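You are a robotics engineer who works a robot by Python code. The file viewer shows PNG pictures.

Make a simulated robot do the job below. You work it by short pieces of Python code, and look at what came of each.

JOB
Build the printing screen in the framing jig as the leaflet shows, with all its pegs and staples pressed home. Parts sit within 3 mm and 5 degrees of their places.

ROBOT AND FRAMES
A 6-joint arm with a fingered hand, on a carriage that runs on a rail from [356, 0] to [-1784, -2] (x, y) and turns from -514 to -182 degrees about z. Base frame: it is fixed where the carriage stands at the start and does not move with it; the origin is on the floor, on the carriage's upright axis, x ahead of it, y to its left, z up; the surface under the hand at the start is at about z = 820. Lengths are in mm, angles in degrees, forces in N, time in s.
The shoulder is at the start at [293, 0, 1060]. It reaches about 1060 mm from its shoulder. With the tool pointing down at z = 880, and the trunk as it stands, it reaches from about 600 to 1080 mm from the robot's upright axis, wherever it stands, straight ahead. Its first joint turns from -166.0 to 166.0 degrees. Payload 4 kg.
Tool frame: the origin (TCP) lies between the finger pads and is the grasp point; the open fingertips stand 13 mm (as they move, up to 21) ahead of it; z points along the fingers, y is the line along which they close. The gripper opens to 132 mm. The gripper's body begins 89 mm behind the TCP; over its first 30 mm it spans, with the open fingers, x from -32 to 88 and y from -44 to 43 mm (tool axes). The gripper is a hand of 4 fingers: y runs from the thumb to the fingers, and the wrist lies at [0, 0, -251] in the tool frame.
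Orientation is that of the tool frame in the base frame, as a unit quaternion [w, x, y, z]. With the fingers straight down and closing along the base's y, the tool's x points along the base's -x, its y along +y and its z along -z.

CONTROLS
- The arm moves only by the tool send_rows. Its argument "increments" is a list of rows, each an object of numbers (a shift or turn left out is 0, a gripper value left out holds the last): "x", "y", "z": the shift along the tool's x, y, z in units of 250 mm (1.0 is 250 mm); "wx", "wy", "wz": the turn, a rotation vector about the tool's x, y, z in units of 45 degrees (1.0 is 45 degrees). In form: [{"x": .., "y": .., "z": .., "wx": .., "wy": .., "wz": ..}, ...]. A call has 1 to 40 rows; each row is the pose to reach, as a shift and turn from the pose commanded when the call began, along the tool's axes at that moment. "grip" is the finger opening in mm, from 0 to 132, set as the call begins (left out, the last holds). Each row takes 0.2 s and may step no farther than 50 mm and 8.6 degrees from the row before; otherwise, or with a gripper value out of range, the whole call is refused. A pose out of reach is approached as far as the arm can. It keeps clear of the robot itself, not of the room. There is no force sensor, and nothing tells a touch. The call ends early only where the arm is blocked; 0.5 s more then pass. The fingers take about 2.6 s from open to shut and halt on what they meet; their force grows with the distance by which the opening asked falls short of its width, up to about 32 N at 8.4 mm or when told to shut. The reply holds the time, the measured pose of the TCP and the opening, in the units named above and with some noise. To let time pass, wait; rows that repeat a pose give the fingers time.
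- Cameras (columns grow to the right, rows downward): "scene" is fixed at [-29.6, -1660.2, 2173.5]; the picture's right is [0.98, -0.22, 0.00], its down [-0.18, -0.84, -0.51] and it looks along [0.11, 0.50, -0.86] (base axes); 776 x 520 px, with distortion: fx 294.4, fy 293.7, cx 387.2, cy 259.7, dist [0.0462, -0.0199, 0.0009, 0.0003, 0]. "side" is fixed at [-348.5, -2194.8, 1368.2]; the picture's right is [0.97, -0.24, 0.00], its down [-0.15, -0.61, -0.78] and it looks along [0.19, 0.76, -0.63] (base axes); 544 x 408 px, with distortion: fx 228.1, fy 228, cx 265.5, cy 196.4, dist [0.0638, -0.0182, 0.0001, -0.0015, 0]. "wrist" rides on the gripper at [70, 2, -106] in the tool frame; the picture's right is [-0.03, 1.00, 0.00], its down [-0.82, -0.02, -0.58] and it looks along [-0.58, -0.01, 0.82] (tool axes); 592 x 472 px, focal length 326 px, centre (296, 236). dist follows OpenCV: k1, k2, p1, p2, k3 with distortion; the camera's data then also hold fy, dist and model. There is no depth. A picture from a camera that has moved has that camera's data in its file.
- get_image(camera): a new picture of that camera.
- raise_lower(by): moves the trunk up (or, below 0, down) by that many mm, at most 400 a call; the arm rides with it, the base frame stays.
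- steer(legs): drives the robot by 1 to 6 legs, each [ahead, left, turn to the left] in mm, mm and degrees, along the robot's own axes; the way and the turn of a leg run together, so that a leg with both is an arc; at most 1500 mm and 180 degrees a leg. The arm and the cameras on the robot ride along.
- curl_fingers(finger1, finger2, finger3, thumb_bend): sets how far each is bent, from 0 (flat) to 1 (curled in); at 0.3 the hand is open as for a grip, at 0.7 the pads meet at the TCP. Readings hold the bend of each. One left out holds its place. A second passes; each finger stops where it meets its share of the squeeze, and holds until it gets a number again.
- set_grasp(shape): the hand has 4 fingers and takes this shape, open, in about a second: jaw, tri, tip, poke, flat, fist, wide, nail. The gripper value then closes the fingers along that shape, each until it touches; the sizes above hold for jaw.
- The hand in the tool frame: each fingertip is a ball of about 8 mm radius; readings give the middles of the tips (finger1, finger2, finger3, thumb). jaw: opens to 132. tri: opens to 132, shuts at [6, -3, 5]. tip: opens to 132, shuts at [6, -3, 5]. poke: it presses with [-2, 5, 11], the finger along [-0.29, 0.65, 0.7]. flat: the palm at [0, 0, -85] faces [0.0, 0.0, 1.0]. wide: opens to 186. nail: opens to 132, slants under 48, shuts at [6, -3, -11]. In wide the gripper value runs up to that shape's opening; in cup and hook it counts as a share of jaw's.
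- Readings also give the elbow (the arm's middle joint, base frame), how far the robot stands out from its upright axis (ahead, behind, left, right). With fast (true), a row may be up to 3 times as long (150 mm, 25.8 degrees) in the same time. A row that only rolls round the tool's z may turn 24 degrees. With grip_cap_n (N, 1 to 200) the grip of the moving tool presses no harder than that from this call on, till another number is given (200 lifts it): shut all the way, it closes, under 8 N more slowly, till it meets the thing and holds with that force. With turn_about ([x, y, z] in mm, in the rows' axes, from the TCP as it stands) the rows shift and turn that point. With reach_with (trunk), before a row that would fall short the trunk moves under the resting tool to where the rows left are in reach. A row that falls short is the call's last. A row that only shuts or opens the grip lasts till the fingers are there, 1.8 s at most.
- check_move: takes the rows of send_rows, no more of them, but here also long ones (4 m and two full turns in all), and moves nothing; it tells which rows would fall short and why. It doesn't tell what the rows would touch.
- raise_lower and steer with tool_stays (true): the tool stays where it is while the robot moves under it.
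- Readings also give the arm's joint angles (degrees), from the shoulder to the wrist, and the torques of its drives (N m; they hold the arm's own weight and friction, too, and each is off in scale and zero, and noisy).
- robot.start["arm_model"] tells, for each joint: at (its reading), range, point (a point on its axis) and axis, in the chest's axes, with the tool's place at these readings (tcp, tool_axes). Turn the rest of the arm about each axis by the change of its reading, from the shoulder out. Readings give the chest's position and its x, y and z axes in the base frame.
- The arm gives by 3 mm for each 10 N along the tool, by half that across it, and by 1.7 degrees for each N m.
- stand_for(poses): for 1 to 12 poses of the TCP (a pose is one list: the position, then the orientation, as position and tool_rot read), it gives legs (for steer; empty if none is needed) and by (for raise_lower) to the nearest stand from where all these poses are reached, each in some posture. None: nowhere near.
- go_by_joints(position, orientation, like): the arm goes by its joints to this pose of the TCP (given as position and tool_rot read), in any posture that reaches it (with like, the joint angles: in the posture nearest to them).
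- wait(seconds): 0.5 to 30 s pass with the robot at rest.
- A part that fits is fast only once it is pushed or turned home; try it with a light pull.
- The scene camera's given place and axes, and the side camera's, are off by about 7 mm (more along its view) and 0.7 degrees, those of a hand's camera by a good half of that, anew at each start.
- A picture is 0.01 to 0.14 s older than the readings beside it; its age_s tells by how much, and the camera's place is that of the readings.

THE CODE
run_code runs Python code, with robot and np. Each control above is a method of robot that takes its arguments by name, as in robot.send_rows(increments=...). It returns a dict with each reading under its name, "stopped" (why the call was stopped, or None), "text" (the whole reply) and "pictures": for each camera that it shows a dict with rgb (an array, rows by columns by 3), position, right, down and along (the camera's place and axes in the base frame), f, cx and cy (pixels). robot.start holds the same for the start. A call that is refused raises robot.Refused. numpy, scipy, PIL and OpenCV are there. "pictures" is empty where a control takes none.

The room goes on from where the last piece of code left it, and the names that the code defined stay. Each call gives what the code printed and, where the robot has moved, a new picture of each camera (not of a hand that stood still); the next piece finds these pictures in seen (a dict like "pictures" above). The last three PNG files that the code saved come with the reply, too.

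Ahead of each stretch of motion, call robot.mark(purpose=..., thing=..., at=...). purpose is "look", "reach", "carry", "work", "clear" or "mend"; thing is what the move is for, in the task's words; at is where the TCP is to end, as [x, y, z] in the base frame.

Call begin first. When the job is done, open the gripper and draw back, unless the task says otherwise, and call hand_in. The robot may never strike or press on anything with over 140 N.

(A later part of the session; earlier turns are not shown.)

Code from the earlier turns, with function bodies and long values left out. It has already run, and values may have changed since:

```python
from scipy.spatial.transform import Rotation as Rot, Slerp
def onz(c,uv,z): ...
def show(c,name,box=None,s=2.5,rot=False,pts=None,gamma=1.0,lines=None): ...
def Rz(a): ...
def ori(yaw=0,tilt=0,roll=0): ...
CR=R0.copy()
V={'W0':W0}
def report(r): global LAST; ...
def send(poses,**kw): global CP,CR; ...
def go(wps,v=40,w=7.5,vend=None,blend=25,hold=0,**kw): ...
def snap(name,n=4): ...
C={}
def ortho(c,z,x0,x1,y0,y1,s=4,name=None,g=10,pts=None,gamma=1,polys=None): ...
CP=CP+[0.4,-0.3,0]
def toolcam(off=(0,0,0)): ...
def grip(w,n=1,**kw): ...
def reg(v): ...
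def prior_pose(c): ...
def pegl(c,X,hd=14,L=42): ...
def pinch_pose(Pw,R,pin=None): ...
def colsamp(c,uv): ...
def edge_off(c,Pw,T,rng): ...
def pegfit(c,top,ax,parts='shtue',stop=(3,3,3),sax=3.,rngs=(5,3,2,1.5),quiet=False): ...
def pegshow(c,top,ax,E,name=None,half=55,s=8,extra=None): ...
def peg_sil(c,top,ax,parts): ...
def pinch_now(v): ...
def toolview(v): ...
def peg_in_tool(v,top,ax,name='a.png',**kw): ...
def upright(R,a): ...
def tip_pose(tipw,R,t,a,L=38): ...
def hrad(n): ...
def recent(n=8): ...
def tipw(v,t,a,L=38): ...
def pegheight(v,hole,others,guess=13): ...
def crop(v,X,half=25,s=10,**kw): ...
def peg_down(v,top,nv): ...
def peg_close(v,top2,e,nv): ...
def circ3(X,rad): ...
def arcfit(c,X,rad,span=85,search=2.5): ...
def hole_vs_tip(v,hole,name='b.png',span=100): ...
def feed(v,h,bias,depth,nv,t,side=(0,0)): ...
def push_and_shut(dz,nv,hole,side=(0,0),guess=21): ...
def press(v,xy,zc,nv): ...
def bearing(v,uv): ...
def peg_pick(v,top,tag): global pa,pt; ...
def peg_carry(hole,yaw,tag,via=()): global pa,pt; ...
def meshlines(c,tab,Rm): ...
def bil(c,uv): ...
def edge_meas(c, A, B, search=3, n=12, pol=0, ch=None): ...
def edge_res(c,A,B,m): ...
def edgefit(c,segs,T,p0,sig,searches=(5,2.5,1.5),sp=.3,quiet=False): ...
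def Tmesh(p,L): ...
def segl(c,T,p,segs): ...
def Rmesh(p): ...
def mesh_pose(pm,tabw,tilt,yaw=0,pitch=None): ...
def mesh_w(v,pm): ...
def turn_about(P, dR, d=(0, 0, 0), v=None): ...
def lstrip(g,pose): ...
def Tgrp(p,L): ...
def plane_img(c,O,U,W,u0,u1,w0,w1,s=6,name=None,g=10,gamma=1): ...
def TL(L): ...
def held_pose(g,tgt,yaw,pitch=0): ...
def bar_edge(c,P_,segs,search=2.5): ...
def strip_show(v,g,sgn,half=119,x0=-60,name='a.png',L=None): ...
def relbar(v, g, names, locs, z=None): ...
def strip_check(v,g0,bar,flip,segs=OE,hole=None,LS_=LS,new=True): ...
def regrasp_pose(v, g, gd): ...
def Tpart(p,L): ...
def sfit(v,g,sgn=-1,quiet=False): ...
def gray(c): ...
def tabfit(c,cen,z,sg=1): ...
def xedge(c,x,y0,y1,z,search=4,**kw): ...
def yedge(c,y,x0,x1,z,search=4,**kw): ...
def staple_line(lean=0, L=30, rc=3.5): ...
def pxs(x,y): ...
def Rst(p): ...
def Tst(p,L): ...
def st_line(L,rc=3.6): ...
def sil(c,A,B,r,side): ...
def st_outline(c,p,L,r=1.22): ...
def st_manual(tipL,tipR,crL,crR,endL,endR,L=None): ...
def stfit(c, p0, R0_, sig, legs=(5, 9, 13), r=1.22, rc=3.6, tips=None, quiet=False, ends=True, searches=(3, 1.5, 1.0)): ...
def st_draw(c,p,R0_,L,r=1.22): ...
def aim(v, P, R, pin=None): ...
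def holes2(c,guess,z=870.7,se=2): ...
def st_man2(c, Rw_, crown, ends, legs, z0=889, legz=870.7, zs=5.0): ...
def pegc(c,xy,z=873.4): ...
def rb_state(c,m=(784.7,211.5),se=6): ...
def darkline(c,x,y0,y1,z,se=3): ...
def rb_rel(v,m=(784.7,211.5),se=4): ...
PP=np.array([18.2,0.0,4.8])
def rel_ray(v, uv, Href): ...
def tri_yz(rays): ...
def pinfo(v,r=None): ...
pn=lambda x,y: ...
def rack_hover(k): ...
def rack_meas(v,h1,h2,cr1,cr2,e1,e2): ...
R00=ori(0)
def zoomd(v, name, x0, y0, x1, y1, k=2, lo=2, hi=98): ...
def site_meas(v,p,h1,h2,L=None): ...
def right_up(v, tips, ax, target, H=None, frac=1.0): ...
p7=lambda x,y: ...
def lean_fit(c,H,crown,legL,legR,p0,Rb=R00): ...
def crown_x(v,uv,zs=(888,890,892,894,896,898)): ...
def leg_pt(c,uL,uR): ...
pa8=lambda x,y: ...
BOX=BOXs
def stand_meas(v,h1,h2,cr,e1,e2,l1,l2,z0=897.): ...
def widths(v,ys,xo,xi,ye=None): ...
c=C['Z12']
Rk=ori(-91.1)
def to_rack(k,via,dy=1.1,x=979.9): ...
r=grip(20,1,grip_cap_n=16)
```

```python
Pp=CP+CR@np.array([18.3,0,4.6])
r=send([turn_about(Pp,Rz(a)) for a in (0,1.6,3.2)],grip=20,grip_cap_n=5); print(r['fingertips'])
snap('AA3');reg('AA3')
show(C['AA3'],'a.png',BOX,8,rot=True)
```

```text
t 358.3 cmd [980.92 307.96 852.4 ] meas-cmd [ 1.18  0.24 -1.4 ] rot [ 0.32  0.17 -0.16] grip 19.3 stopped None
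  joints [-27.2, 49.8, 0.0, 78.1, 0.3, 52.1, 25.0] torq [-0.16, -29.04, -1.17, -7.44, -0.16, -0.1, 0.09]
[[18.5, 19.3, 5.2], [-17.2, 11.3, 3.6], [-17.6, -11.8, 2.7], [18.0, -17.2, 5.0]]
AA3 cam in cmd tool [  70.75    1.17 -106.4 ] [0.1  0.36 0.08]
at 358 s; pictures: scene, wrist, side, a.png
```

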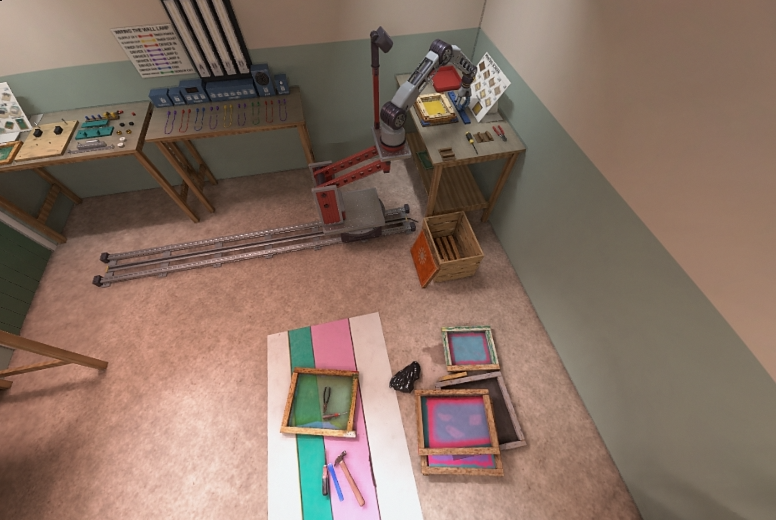

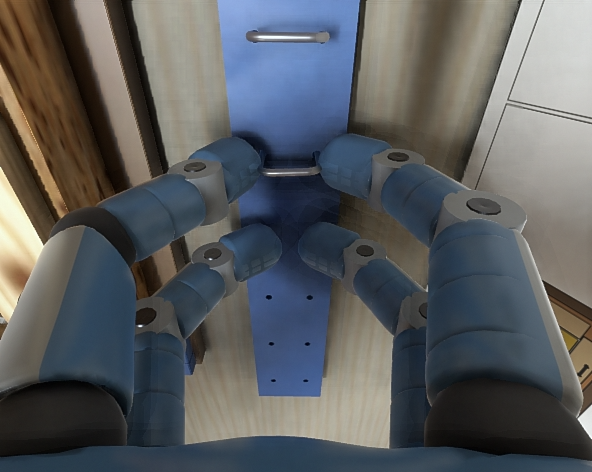

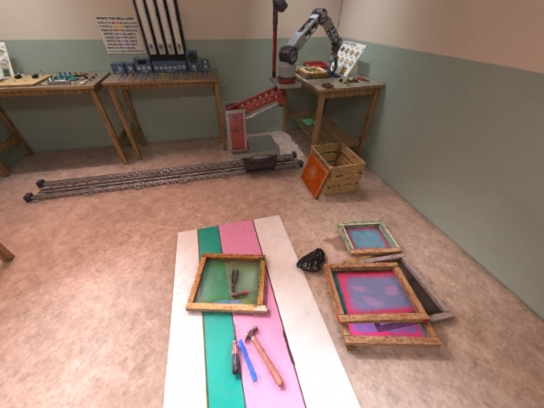

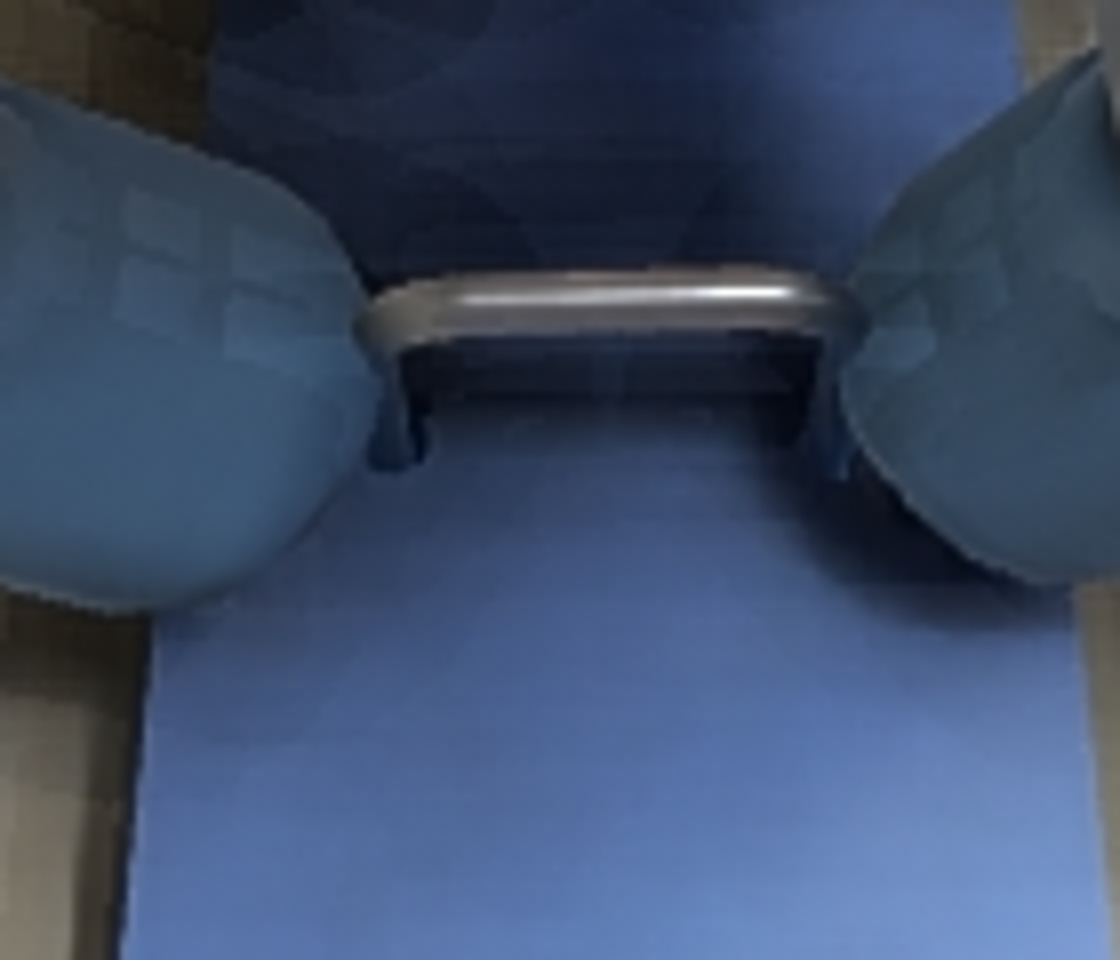

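```python
T=np.array([906.8,409.8,907.])
robot.mark(purpose='carry',thing='fifth staple',at=[906.8,409.8,895])
p0_=CP.copy(); R_=CR.copy()
r=go([(p0_+[0,0,14],R_)],v=5,vend=5)
r=go([(np.r_[p0_[:2],899.],R_),(np.array([973,319,917.]),ori(-76)),(np.array([911,404,917.]),ori(-2)),(T,R00)],v=22,w=7.5,blend=10,vend=4,hold=1)
snap('AA4',12);reg('AA4'); print(r['fingertips'])
zoomd('AA4','a.png',330,200,930,680)
```

```text
t 359.4 cmd [980.92 307.96 866.4 ] meas-cmd [-0.12  0.64 -0.5 ] rot [ 0.32  0.17 -0.16] grip 19.3 stopped None
  joints [-27.3, 48.9, 0.0, 77.7, 0.3, 53.4, 25.1] torq [0.12, -29.35, -1.22, -8.59, -0.12, 0.06, -0.02]
t 362.8 cmd [906.8 409.8 907. ] meas-cmd [ 1.   1.7 -1.4] rot [-0.11  0.34 -0.11] grip 20.3 stopped None
  joints [-38.2, 45.2, 0.0, 78.0, 0.1, 57.0, -51.8] torq [0.5, -28.53, -1.43, -8.37, -0.09, -0.07, 0.07]
AA4 cam in cmd tool [  69.9    3.7 -105.2] [0.12 0.32 0.15]
[[17.7, 20.2, 5.1], [-18.0, 16.9, 4.0], [-17.8, -17.4, 5.2], [17.7, -17.2, 4.5]]
at 363 s; pictures: scene, wrist, side, a.png
```

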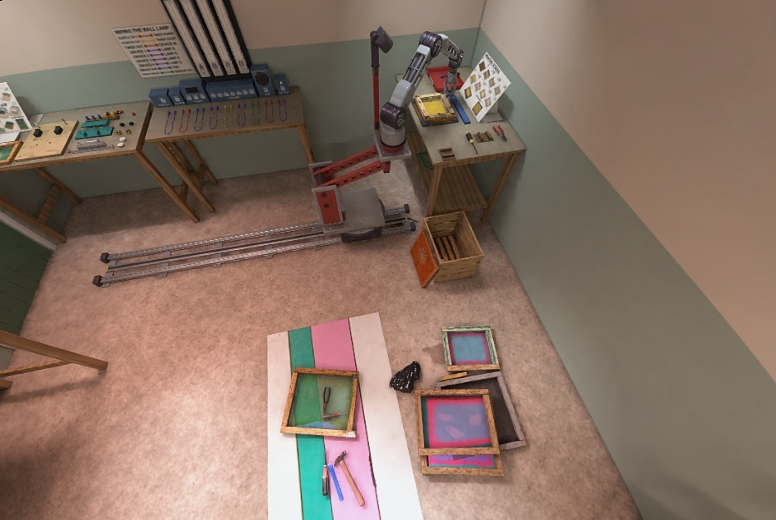

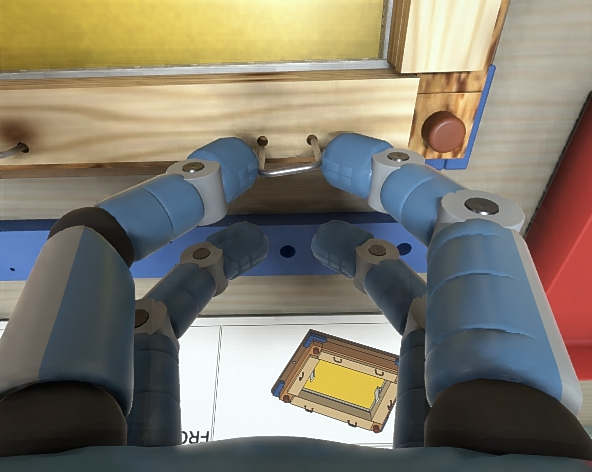

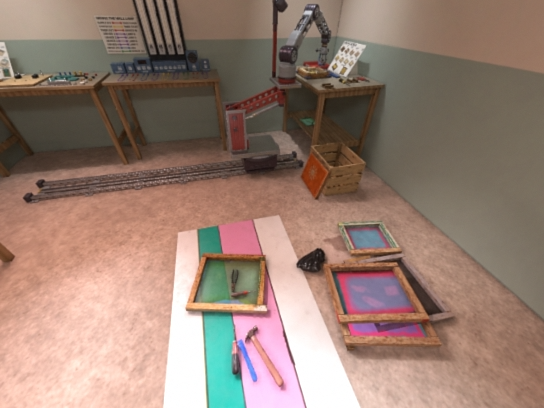

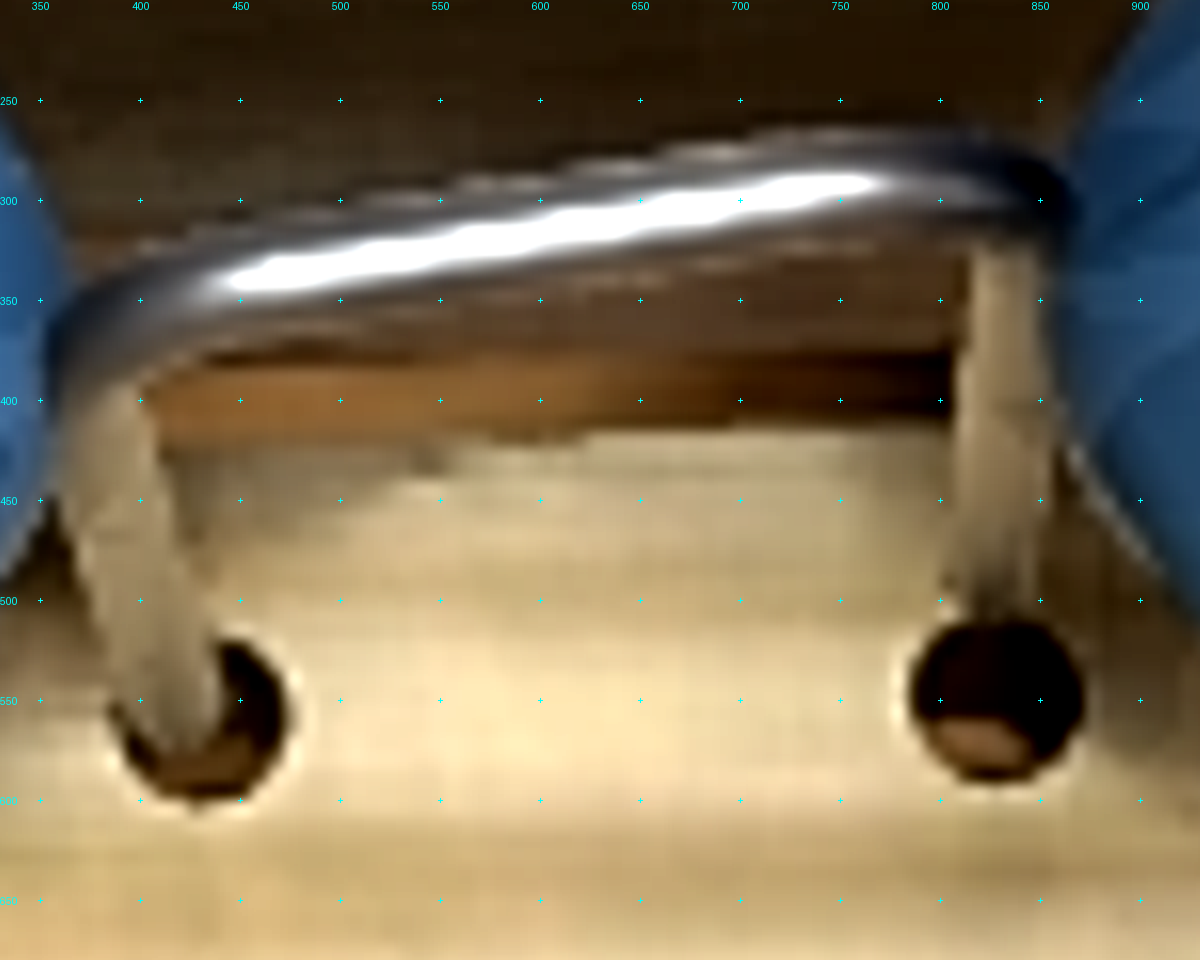

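```python
pS=st_manual((417,557),(825,492),(470,338),(750,293),(348,385),(873,308),L=29)
H,tips,cr,ax=site_meas('AA4',pS,(429,558),(828,549),29)
c=C['AA4']
print('bar hole far edge',onz(c,pxs(435,596),861.65)[:2]-[1.8,0]-H[0][:2])
print('strip outer',xedge(c,898.7,400,420,870.7,2)[0],'bar outer',xedge(c,904.8,400,420,861.65,2)[0])
show(toolview('AA4'),'a.png',BOX,8,rot=True,lines=st_outline(toolcam(),pS,29))
```

```text
staple [18.29  1.06  0.41 -7.26 -1.57  2.34 27.  ] [-0.5 -0.3  0.8  0.3 -0.2  0.1  1.1 -1.3  2.   0.   1.6]
holes [array([889.77, 421.85]), array([889.7 , 399.87])] [3.5 3.9]
tips [[888.03, 422.33, 876.03], [890.75, 400.52, 876.96]] crown [888.61 412.55 905.46] axis [ 0.03 -0.04 -1.  ] tips-holes [[-1.74, 0.47, 5.33], [1.05, 0.65, 6.26]] hole sep 21.99
bar hole far edge [-0.91  0.11]
strip outer [897.66 410.03] bar outer [906.04 409.99]
at 363 s; pictures: a.png
```

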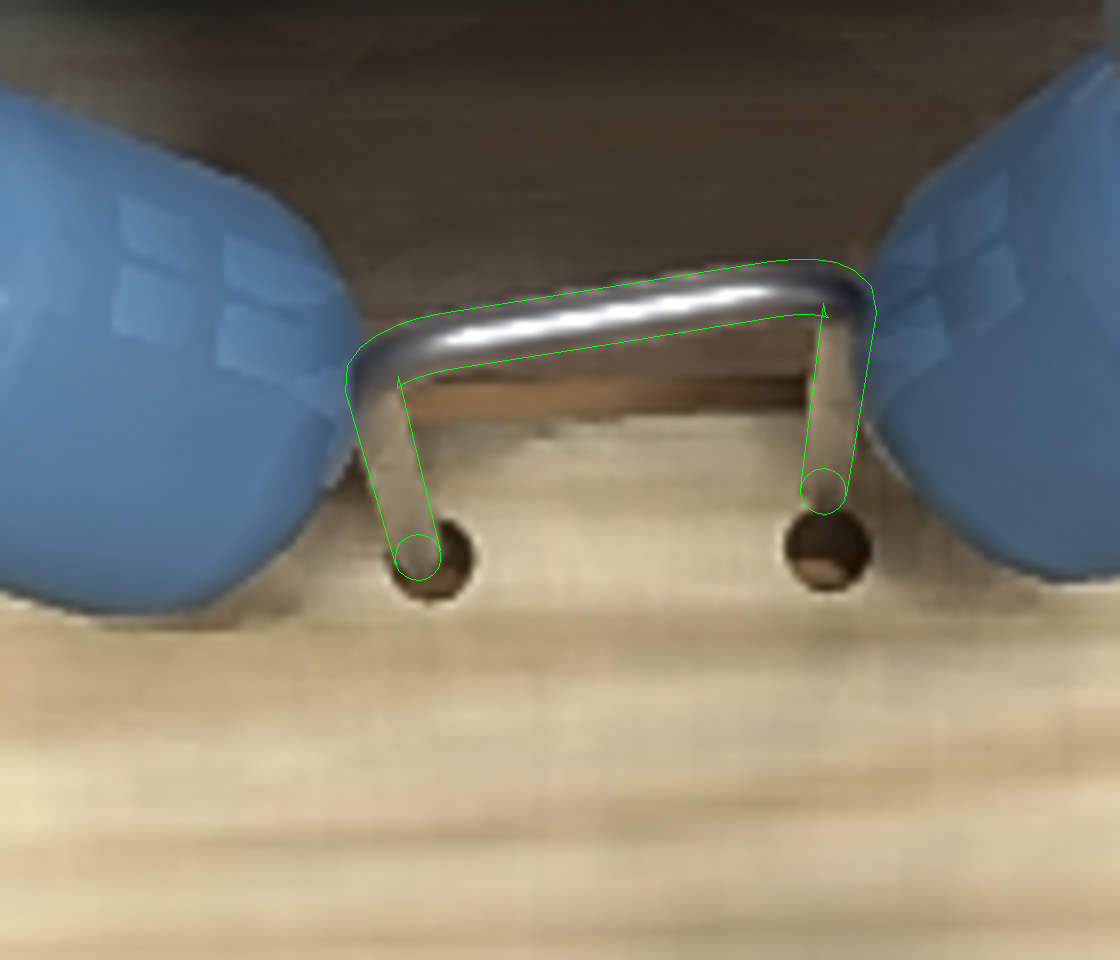

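```python
m=tips.mean(0); rv=np.cross(ax,[0,0,-1.])*0.9; dR1=Rot.from_rotvec(rv).as_matrix()
d=H.mean(0)+[-0.4,0,2.8]-m; print(d,np.degrees(rv))
rows=[turn_about(m,Rz(-8.3*f)@Rot.from_rotvec(rv*f).as_matrix(),d*[f,f,g],'AA4') for f,g in ((.45,.2),(.9,.6),(1,1))]
r=send(rows)
snap('AA5',12);reg('AA5'); print(r['fingertips'])
zoomd('AA5','a.png',330,200,930,680)
```

```text
[-0.05 -0.56 -3.  ] [2.01 1.39 0.  ]
t 363.8 cmd [907.12 405.6  903.55] meas-cmd [ 0.08  0.3  -1.05] rot [ 0.3  -0.12  0.15] grip 20.3 stopped None
  joints [-36.9, 44.7, 0.0, 79.6, 3.1, 55.2, -46.7] torq [0.38, -28.35, -1.04, -8.14, -0.04, 0.01, 0.01]
AA5 cam in cmd tool [  69.66    3.53 -105.03] [-0.03  0.01 -0.09]
Traceback (most recent call last):
  File "code236", line 5, in <module>
    snap('AA5',12);reg('AA5'); print(r['fingertips'])
                   ~~~^^^^^^^
  File "code21", line 2, in reg
    def reg(v): C[v]=mkcam(V[v],*prior_pose(V[v]))
                                 ~~~~~~~~~~^^^^^^
  File "code31", line 10, in prior_pose
    rr=c['r'];pf,Rf=fk(rr['joint angles'],rr['chest position'])
                    ~~^^^^^^^^^^^^^^^^^^^^^^^^^^^^^^^^^^^^^^^^^
  File "code30", line 8, in fk
    Ri=rv(ax/np.linalg.norm(ax)*(a-a0)); ti=np.array(pt)-Ri@pt
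TypeError: 'numpy.ndarray' object is not callable
at 364 s; pictures: scene, wrist, side
```

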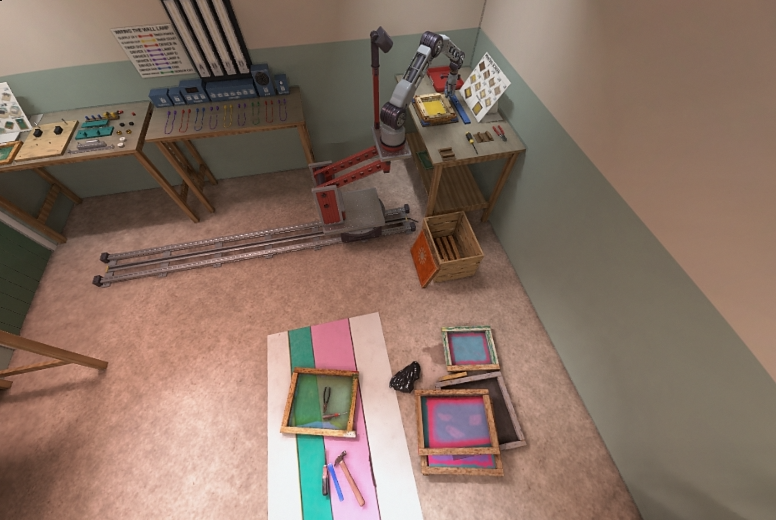

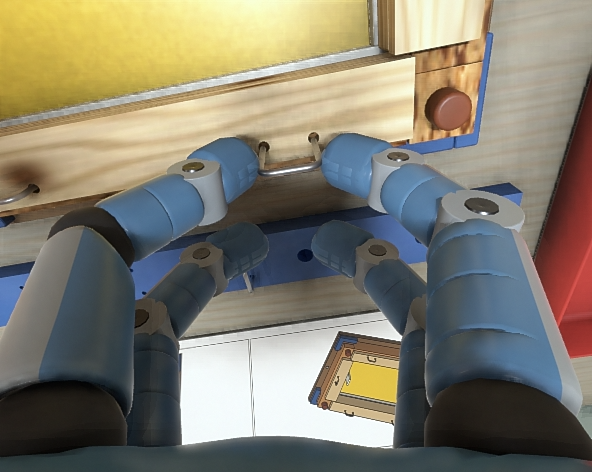

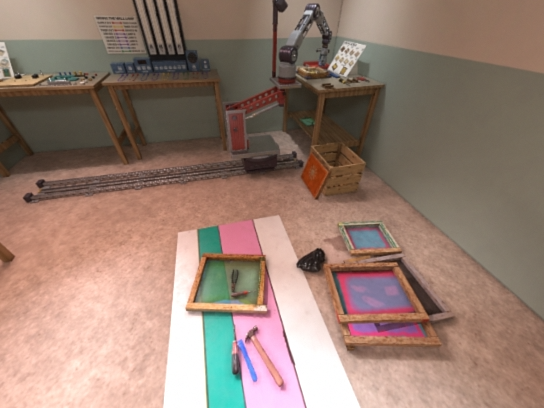

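```python
rv=lambda v: Rot.from_rotvec(np.radians(np.array(v,float))).as_matrix()
print(prior_pose(V['AA4'])[0]-C['AA4']['tp'])
reg('AA5'); print(LAST['fingertips'])
zoomd('AA5','a.png',330,200,930,680)
```

```text
[0. 0. 0.]
[[17.7, 20.2, 5.1], [-18.0, 16.9, 4.0], [-17.8, -17.4, 5.2], [17.7, -17.2, 4.5]]
at 364 s; pictures: a.png
```

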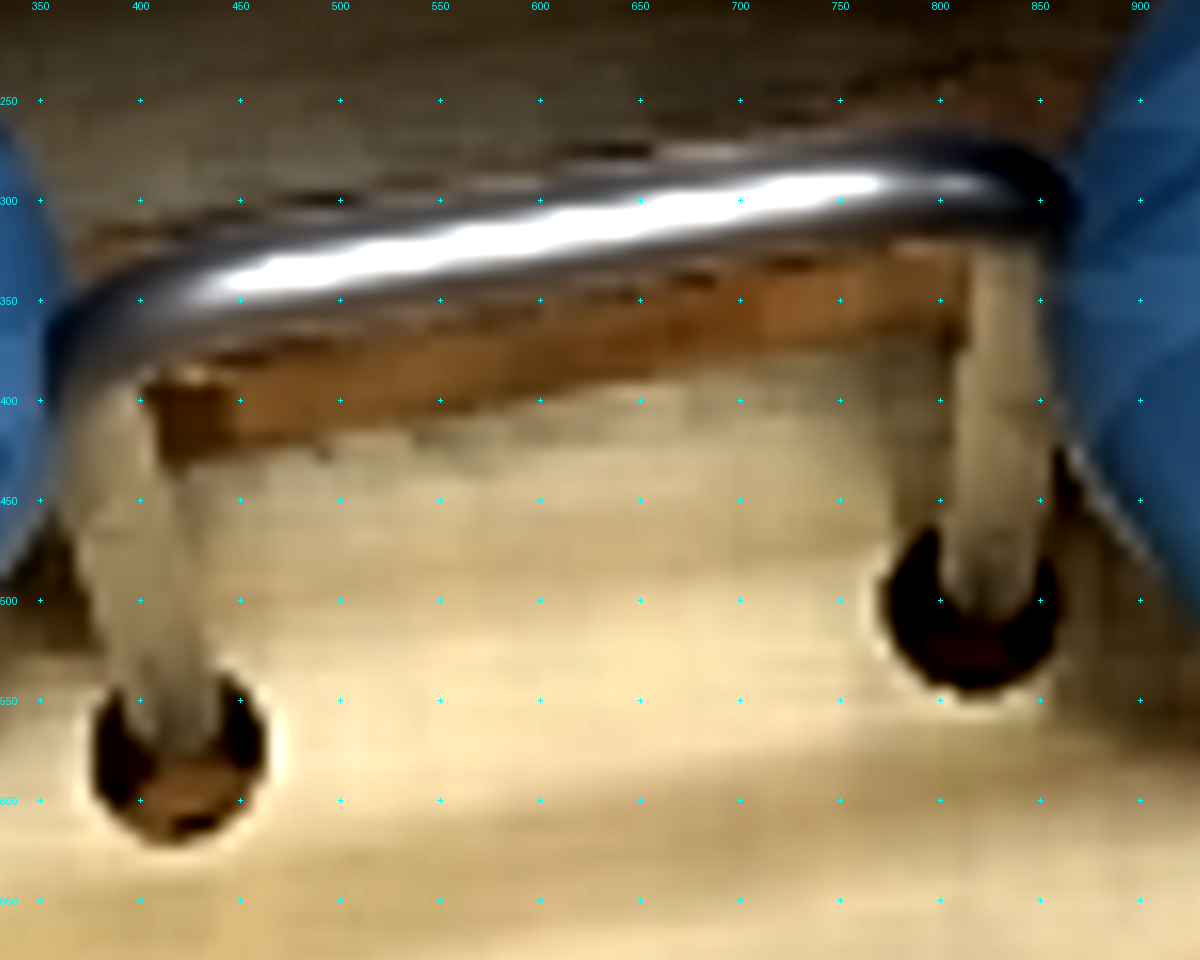

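```python
H,tips,cr,ax=site_meas('AA5',pS,(419,577),(815,506),29)
d=np.r_[(H.mean(0)-tips.mean(0))[:2]*0.8+[-0.2,0],0]; dz=cr[2]-895.8; print(d,dz)
assert np.linalg.norm(d)<1 and dz<8
r=go([(CP+d+[0,0,-2],CR),(CP+d+[0,0,-dz],CR)],v=2,blend=0.5,vend=1.5)
snap('AA6',8);reg('AA6'); print(r['fingertips'],C['AA6']['tp']-C['AA5']['tp'])
zoomd('AA6','a.png',330,160,930,640)
```

```text
holes [array([889.81, 421.64]), array([889.88, 399.66])] [3.9 3.3]
tips [[889.84, 421.43, 873.65], [889.47, 399.44, 873.65]] crown [889.42 410.44 902.65] axis [ 0.01 -0.   -1.  ] tips-holes [[0.03, -0.2, 2.95], [-0.41, -0.22, 2.95]] hole sep 21.98
[-0.05  0.17  0.  ] 6.847127110522592
t 364.9 cmd [907.07 405.77 896.71] meas-cmd [0.13 0.03 0.69] rot [0.19 0.   0.27] grip 20.4 stopped None
  joints [-36.9, 45.1, 0.0, 79.8, 3.2, 54.5, -46.8] torq [0.28, -27.63, -1.42, -8.25, -0.07, -0.04, -0.01]
AA6 cam in cmd tool [  69.03    2.8  -106.62] [-0.19  0.1  -0.21]
[[17.7, 20.2, 5.1], [-18.0, 16.9, 4.0], [-17.8, -17.4, 5.2], [17.7, -17.2, 4.5]] [ 0.21 -0.04 -5.37]
at 365 s; pictures: scene, wrist, side, a.png
```

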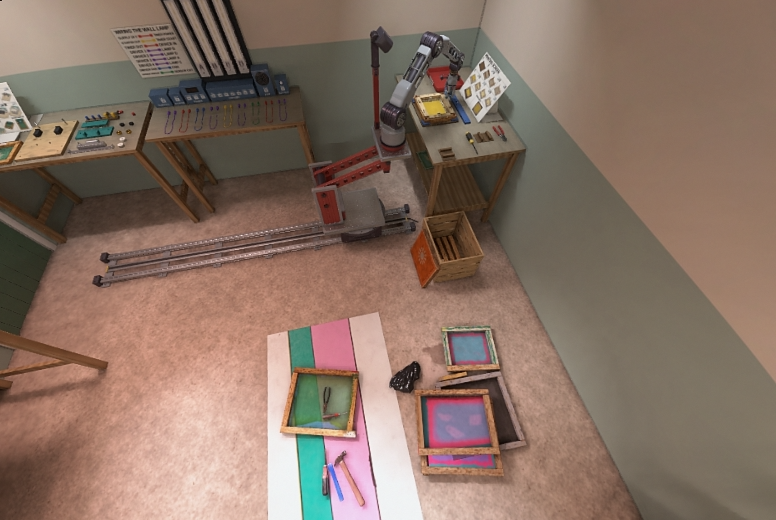

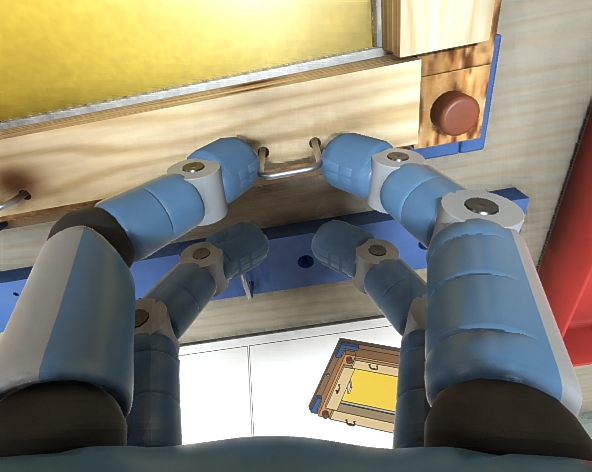

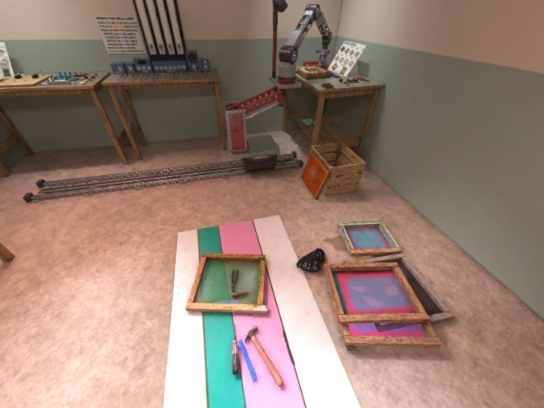

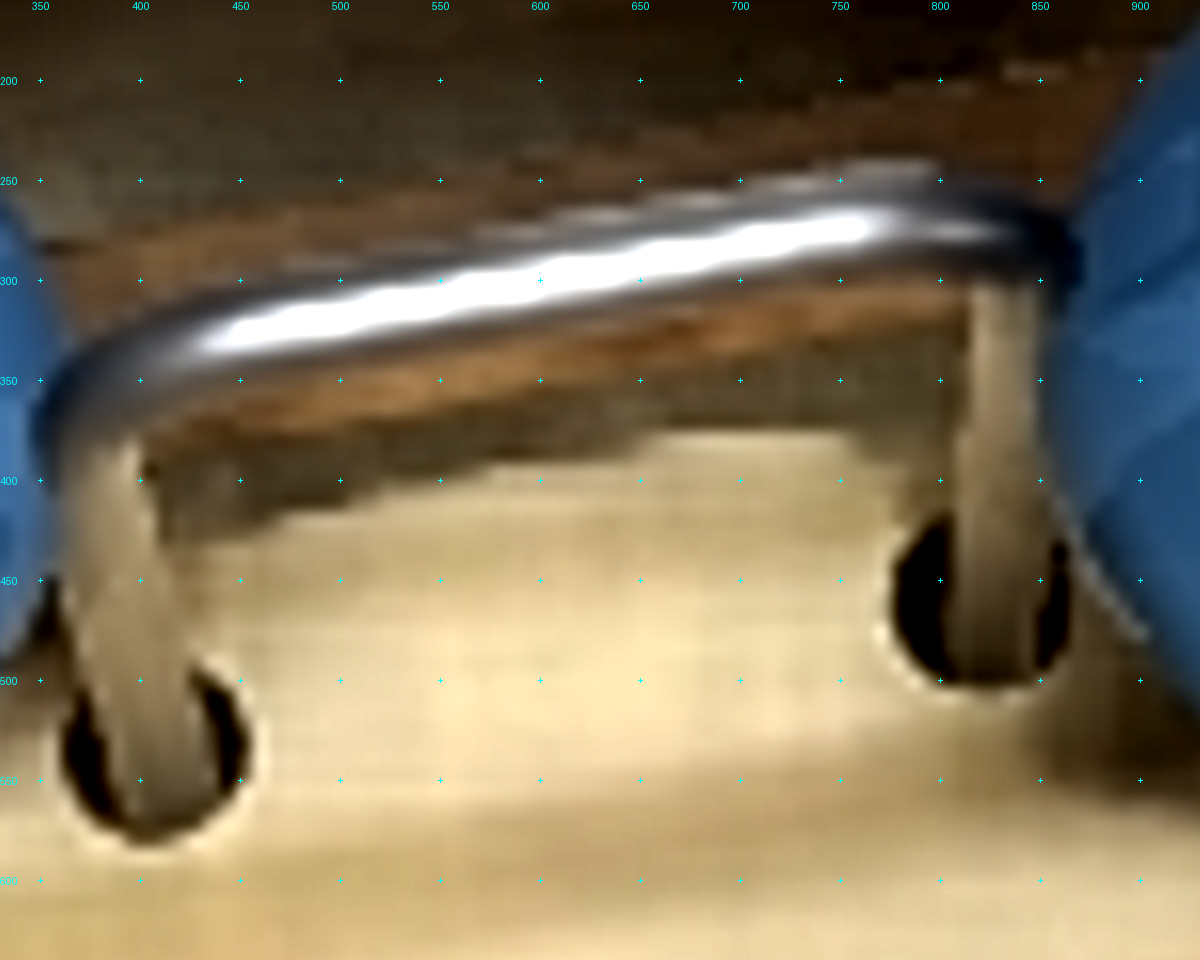

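```python
robot.mark(purpose='clear',thing='fifth staple',at=[908,409.5,917])
r=grip(33,1,grip_cap_n=16)
snap('AA7',8);reg('AA7')
zoomd('AA7','a.png',300,140,930,640)
```

```text
t 366.3 cmd [907.07 405.77 896.71] meas-cmd [0.13 0.03 0.29] rot [ 0.29 -0.11  0.03] grip 32.1 stopped None
  joints [-36.9, 45.2, 0.0, 79.9, 3.1, 54.5, -46.8] torq [0.09, -28.46, -1.42, -8.22, -0.08, 0.02, 0.0]
  tips [[18.2, 25.0, 5.7], [-18.0, 24.2, 4.0], [-17.9, -23.8, 4.2], [19.0, -24.8, 5.8]] [0.6, 0.6, 0.6, 0.6]
AA7 cam in cmd tool [  69.12    2.77 -106.22] [-0.18  0.08 -0.21]
at 366 s; pictures: scene, wrist, side, a.png
```

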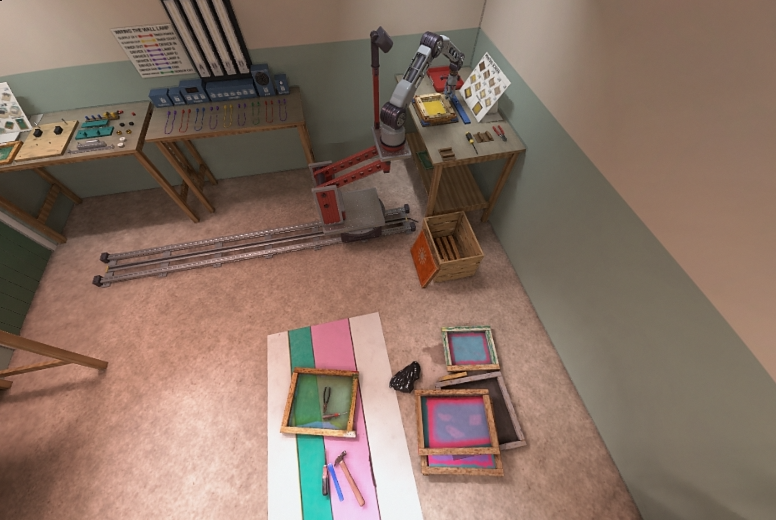

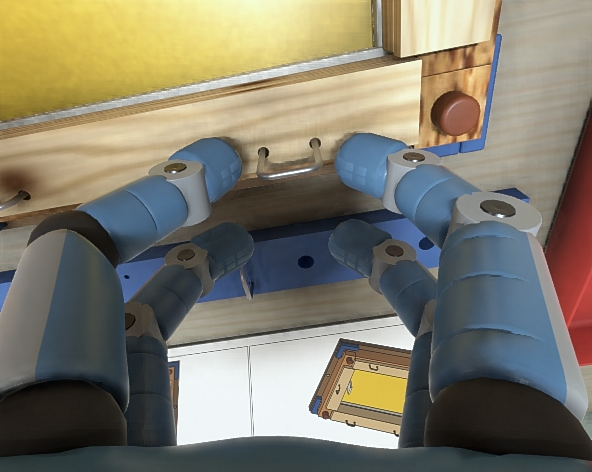

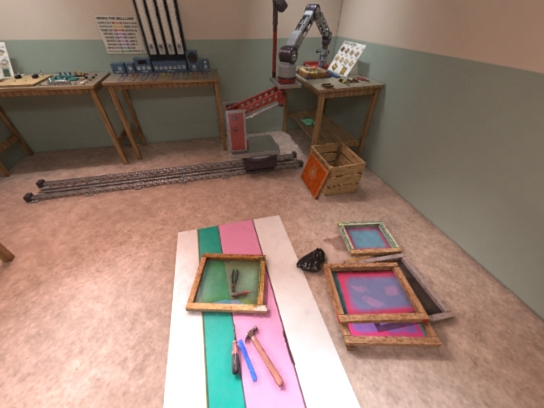

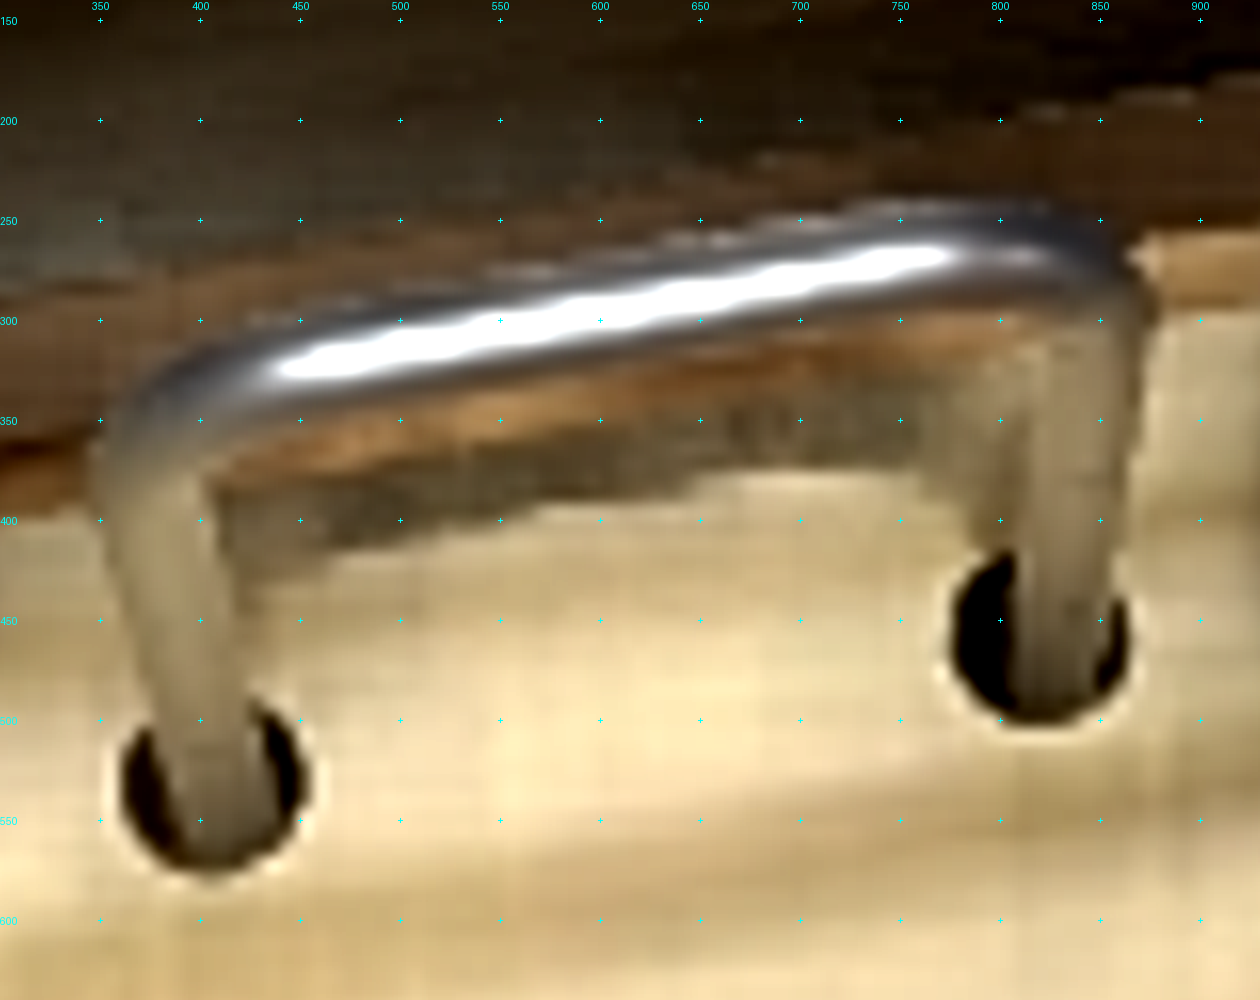

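```python
H=stand_meas('AA7',(407,531),(820,457),(608,297),(345,372),(877,292),(408,531),(830,457))
c=C['AA7']; K=onz(c,pxs(608,297),897.3); off=c['tp']-CP; print(K,off)
T=np.array([K[0]+18.2-0.6,H[:,1].mean()-1.0,917.]); print(T)
r=go([(CP+[0,0,10],CR),(T,R00)],v=7,w=4,blend=3,vend=3)
snap('AA8',8);reg('AA8')
zoomd('AA8','a.png',330,280,930,780); print(C['AA8']['tp'],C['AA8']['tp']-CP)
```

```text
holes [[890.2, 421.31], [890.2, 399.22]] sep 22.09
895.0 crown-holes [ 0.66 -0.33] ends mid [ 0.46 -0.41] w 24.85
896.0 crown-holes [ 0.24 -0.28] ends mid [ 0.05 -0.36] w 24.63
897.0 crown-holes [-0.18 -0.22] ends mid [-0.35 -0.31] w 24.41
898.0 crown-holes [-0.61 -0.17] ends mid [-0.76 -0.25] w 24.20
899.0 crown-holes [-1.03 -0.12] ends mid [-1.17 -0.2 ] w 23.98
legs at holes - holes [[-0.01, -0.05], [-0.09, -0.52]]
[889.89 410.06 897.3 ] [ 0.29  0.64 -0.38]
[907.49 409.26 917.  ]
t 367.6 cmd [907.49 409.26 917.  ] meas-cmd [ 0.61  0.24 -0.2 ] rot [ 0.11  0.34 -0.11] grip 32.0 stopped None
  joints [-38.0, 44.4, 0.0, 77.8, 0.2, 58.0, -52.0] torq [0.05, -28.36, -1.24, -8.96, -0.18, 0.07, 0.06]
AA8 cam in cmd tool [  69.39    2.64 -106.6 ] [0.05 0.23 0.06]
[907.62 409.66 916.81] [ 0.13  0.4  -0.19]
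at 368 s; pictures: scene, wrist, side, a.png
```

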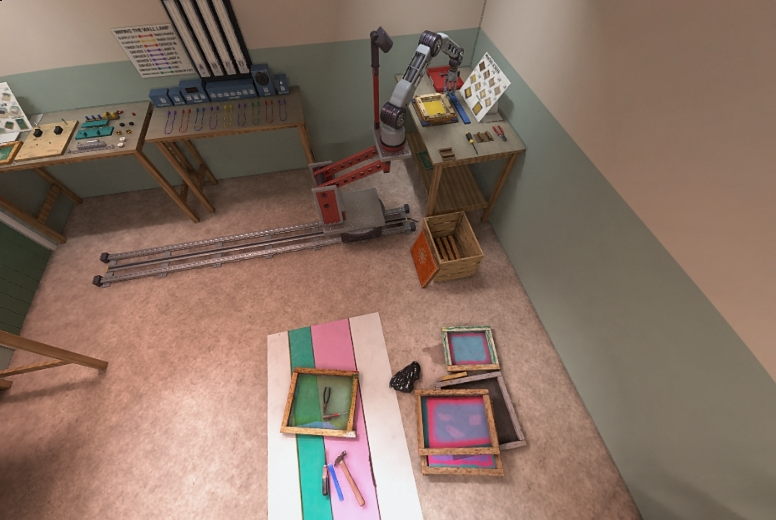

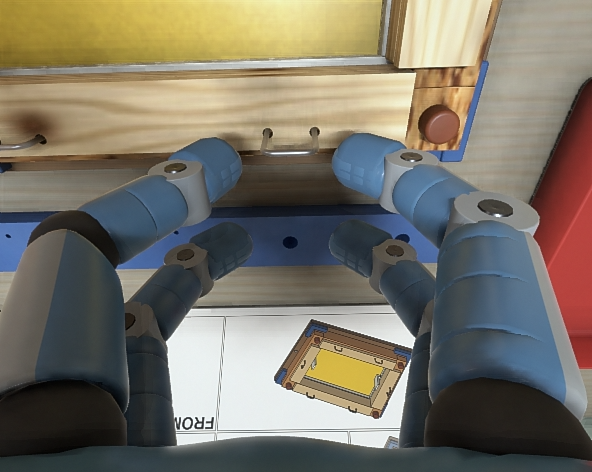

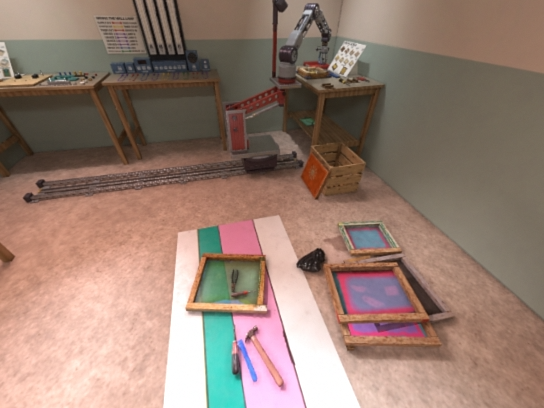

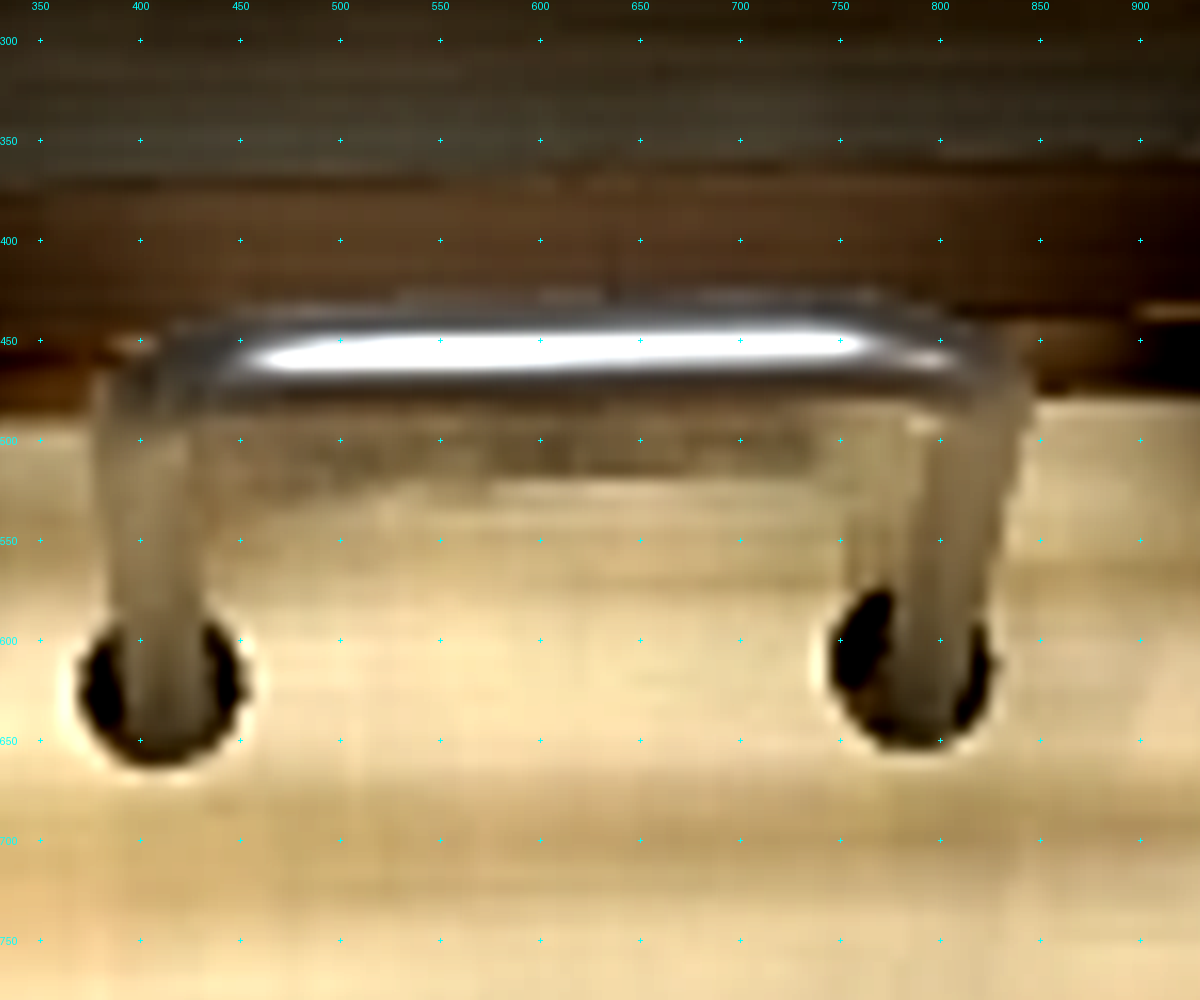

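```python
H=stand_meas('AA8',(410,623),(786,614),(610,454),(375,492),(846,484),(411,623),(793,614))
c=C['AA8']; print('press point - holes',(c['tp']+c['tR']@PP-H.mean(0)))
robot.mark(purpose='work',thing='fifth staple (press it home in the far long strip)',at=[908,409.5,882])
r=send([(CP+[0.7,0.2,0],CR)]*7,grip=0,grip_cap_n=200); print(r['fingertips'])
r=go([(CP+[0,0,-5],CR),(CP+[-0.3,0,-14],CR)],v=2,blend=1,vend=2,hold=1)
snap('AA9',6);reg('AA9'); pinfo('AA9'); print(C['AA9']['tp'])
show(C['AA9'],'a.png',(186,60,406,260),5,rot=True)
```

```text
holes [[890.48, 421.8], [890.42, 399.65]] sep 22.14
895.0 crown-holes [ 0.73 -0.35] ends mid [ 0.25 -0.43] w 24.71
896.0 crown-holes [ 0.34 -0.32] ends mid [-0.11 -0.4 ] w 24.53
897.0 crown-holes [-0.04 -0.29] ends mid [-0.48 -0.37] w 24.34
898.0 crown-holes [-0.42 -0.26] ends mid [-0.85 -0.34] w 24.15
899.0 crown-holes [-0.8  -0.23] ends mid [-1.22 -0.31] w 23.97
legs at holes - holes [[-0.0, -0.06], [-0.01, -0.41]]
press point - holes [-1.05 -1.03 41.4 ]
t 369.9 cmd [908.19 409.46 917.  ] meas-cmd [-0.49  1.24 -0.7 ] rot [ 0.11  0.34 -0.23] grip 0.0 stopped None
  joints [-38.1, 44.5, 0.0, 77.6, 0.2, 58.1, -51.9] torq [0.03, -28.46, -1.55, -8.47, -0.17, 0.03, 0.04]
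[[17.5, 6.0, 5.0], [-17.4, 5.6, 3.3], [-17.7, -3.6, 3.9], [17.7, -2.3, 4.5]]
t 371.8 cmd [907.89 409.46 903.  ] meas-cmd [0.91 2.04 2.5 ] rot [ 0.11  0.34 -0.23] grip 0.0 stopped None
  joints [-38.0, 45.4, 0.0, 77.7, 0.4, 57.1, -52.0] torq [0.56, -24.83, -1.23, -7.27, -0.32, -0.14, 0.03]
AA9 cam in cmd tool [  68.39    3.74 -109.  ] [-0.19  0.47  0.11]
AA9 tcp over strip 34.8 dev z 2.5 tips [[17.5, 6.0, 5.0], [17.7, -2.3, 4.5]] crown top over strip ~ 21.3
[908.58 411.39 905.48]
at 372 s; pictures: scene, wrist, side, a.png
```

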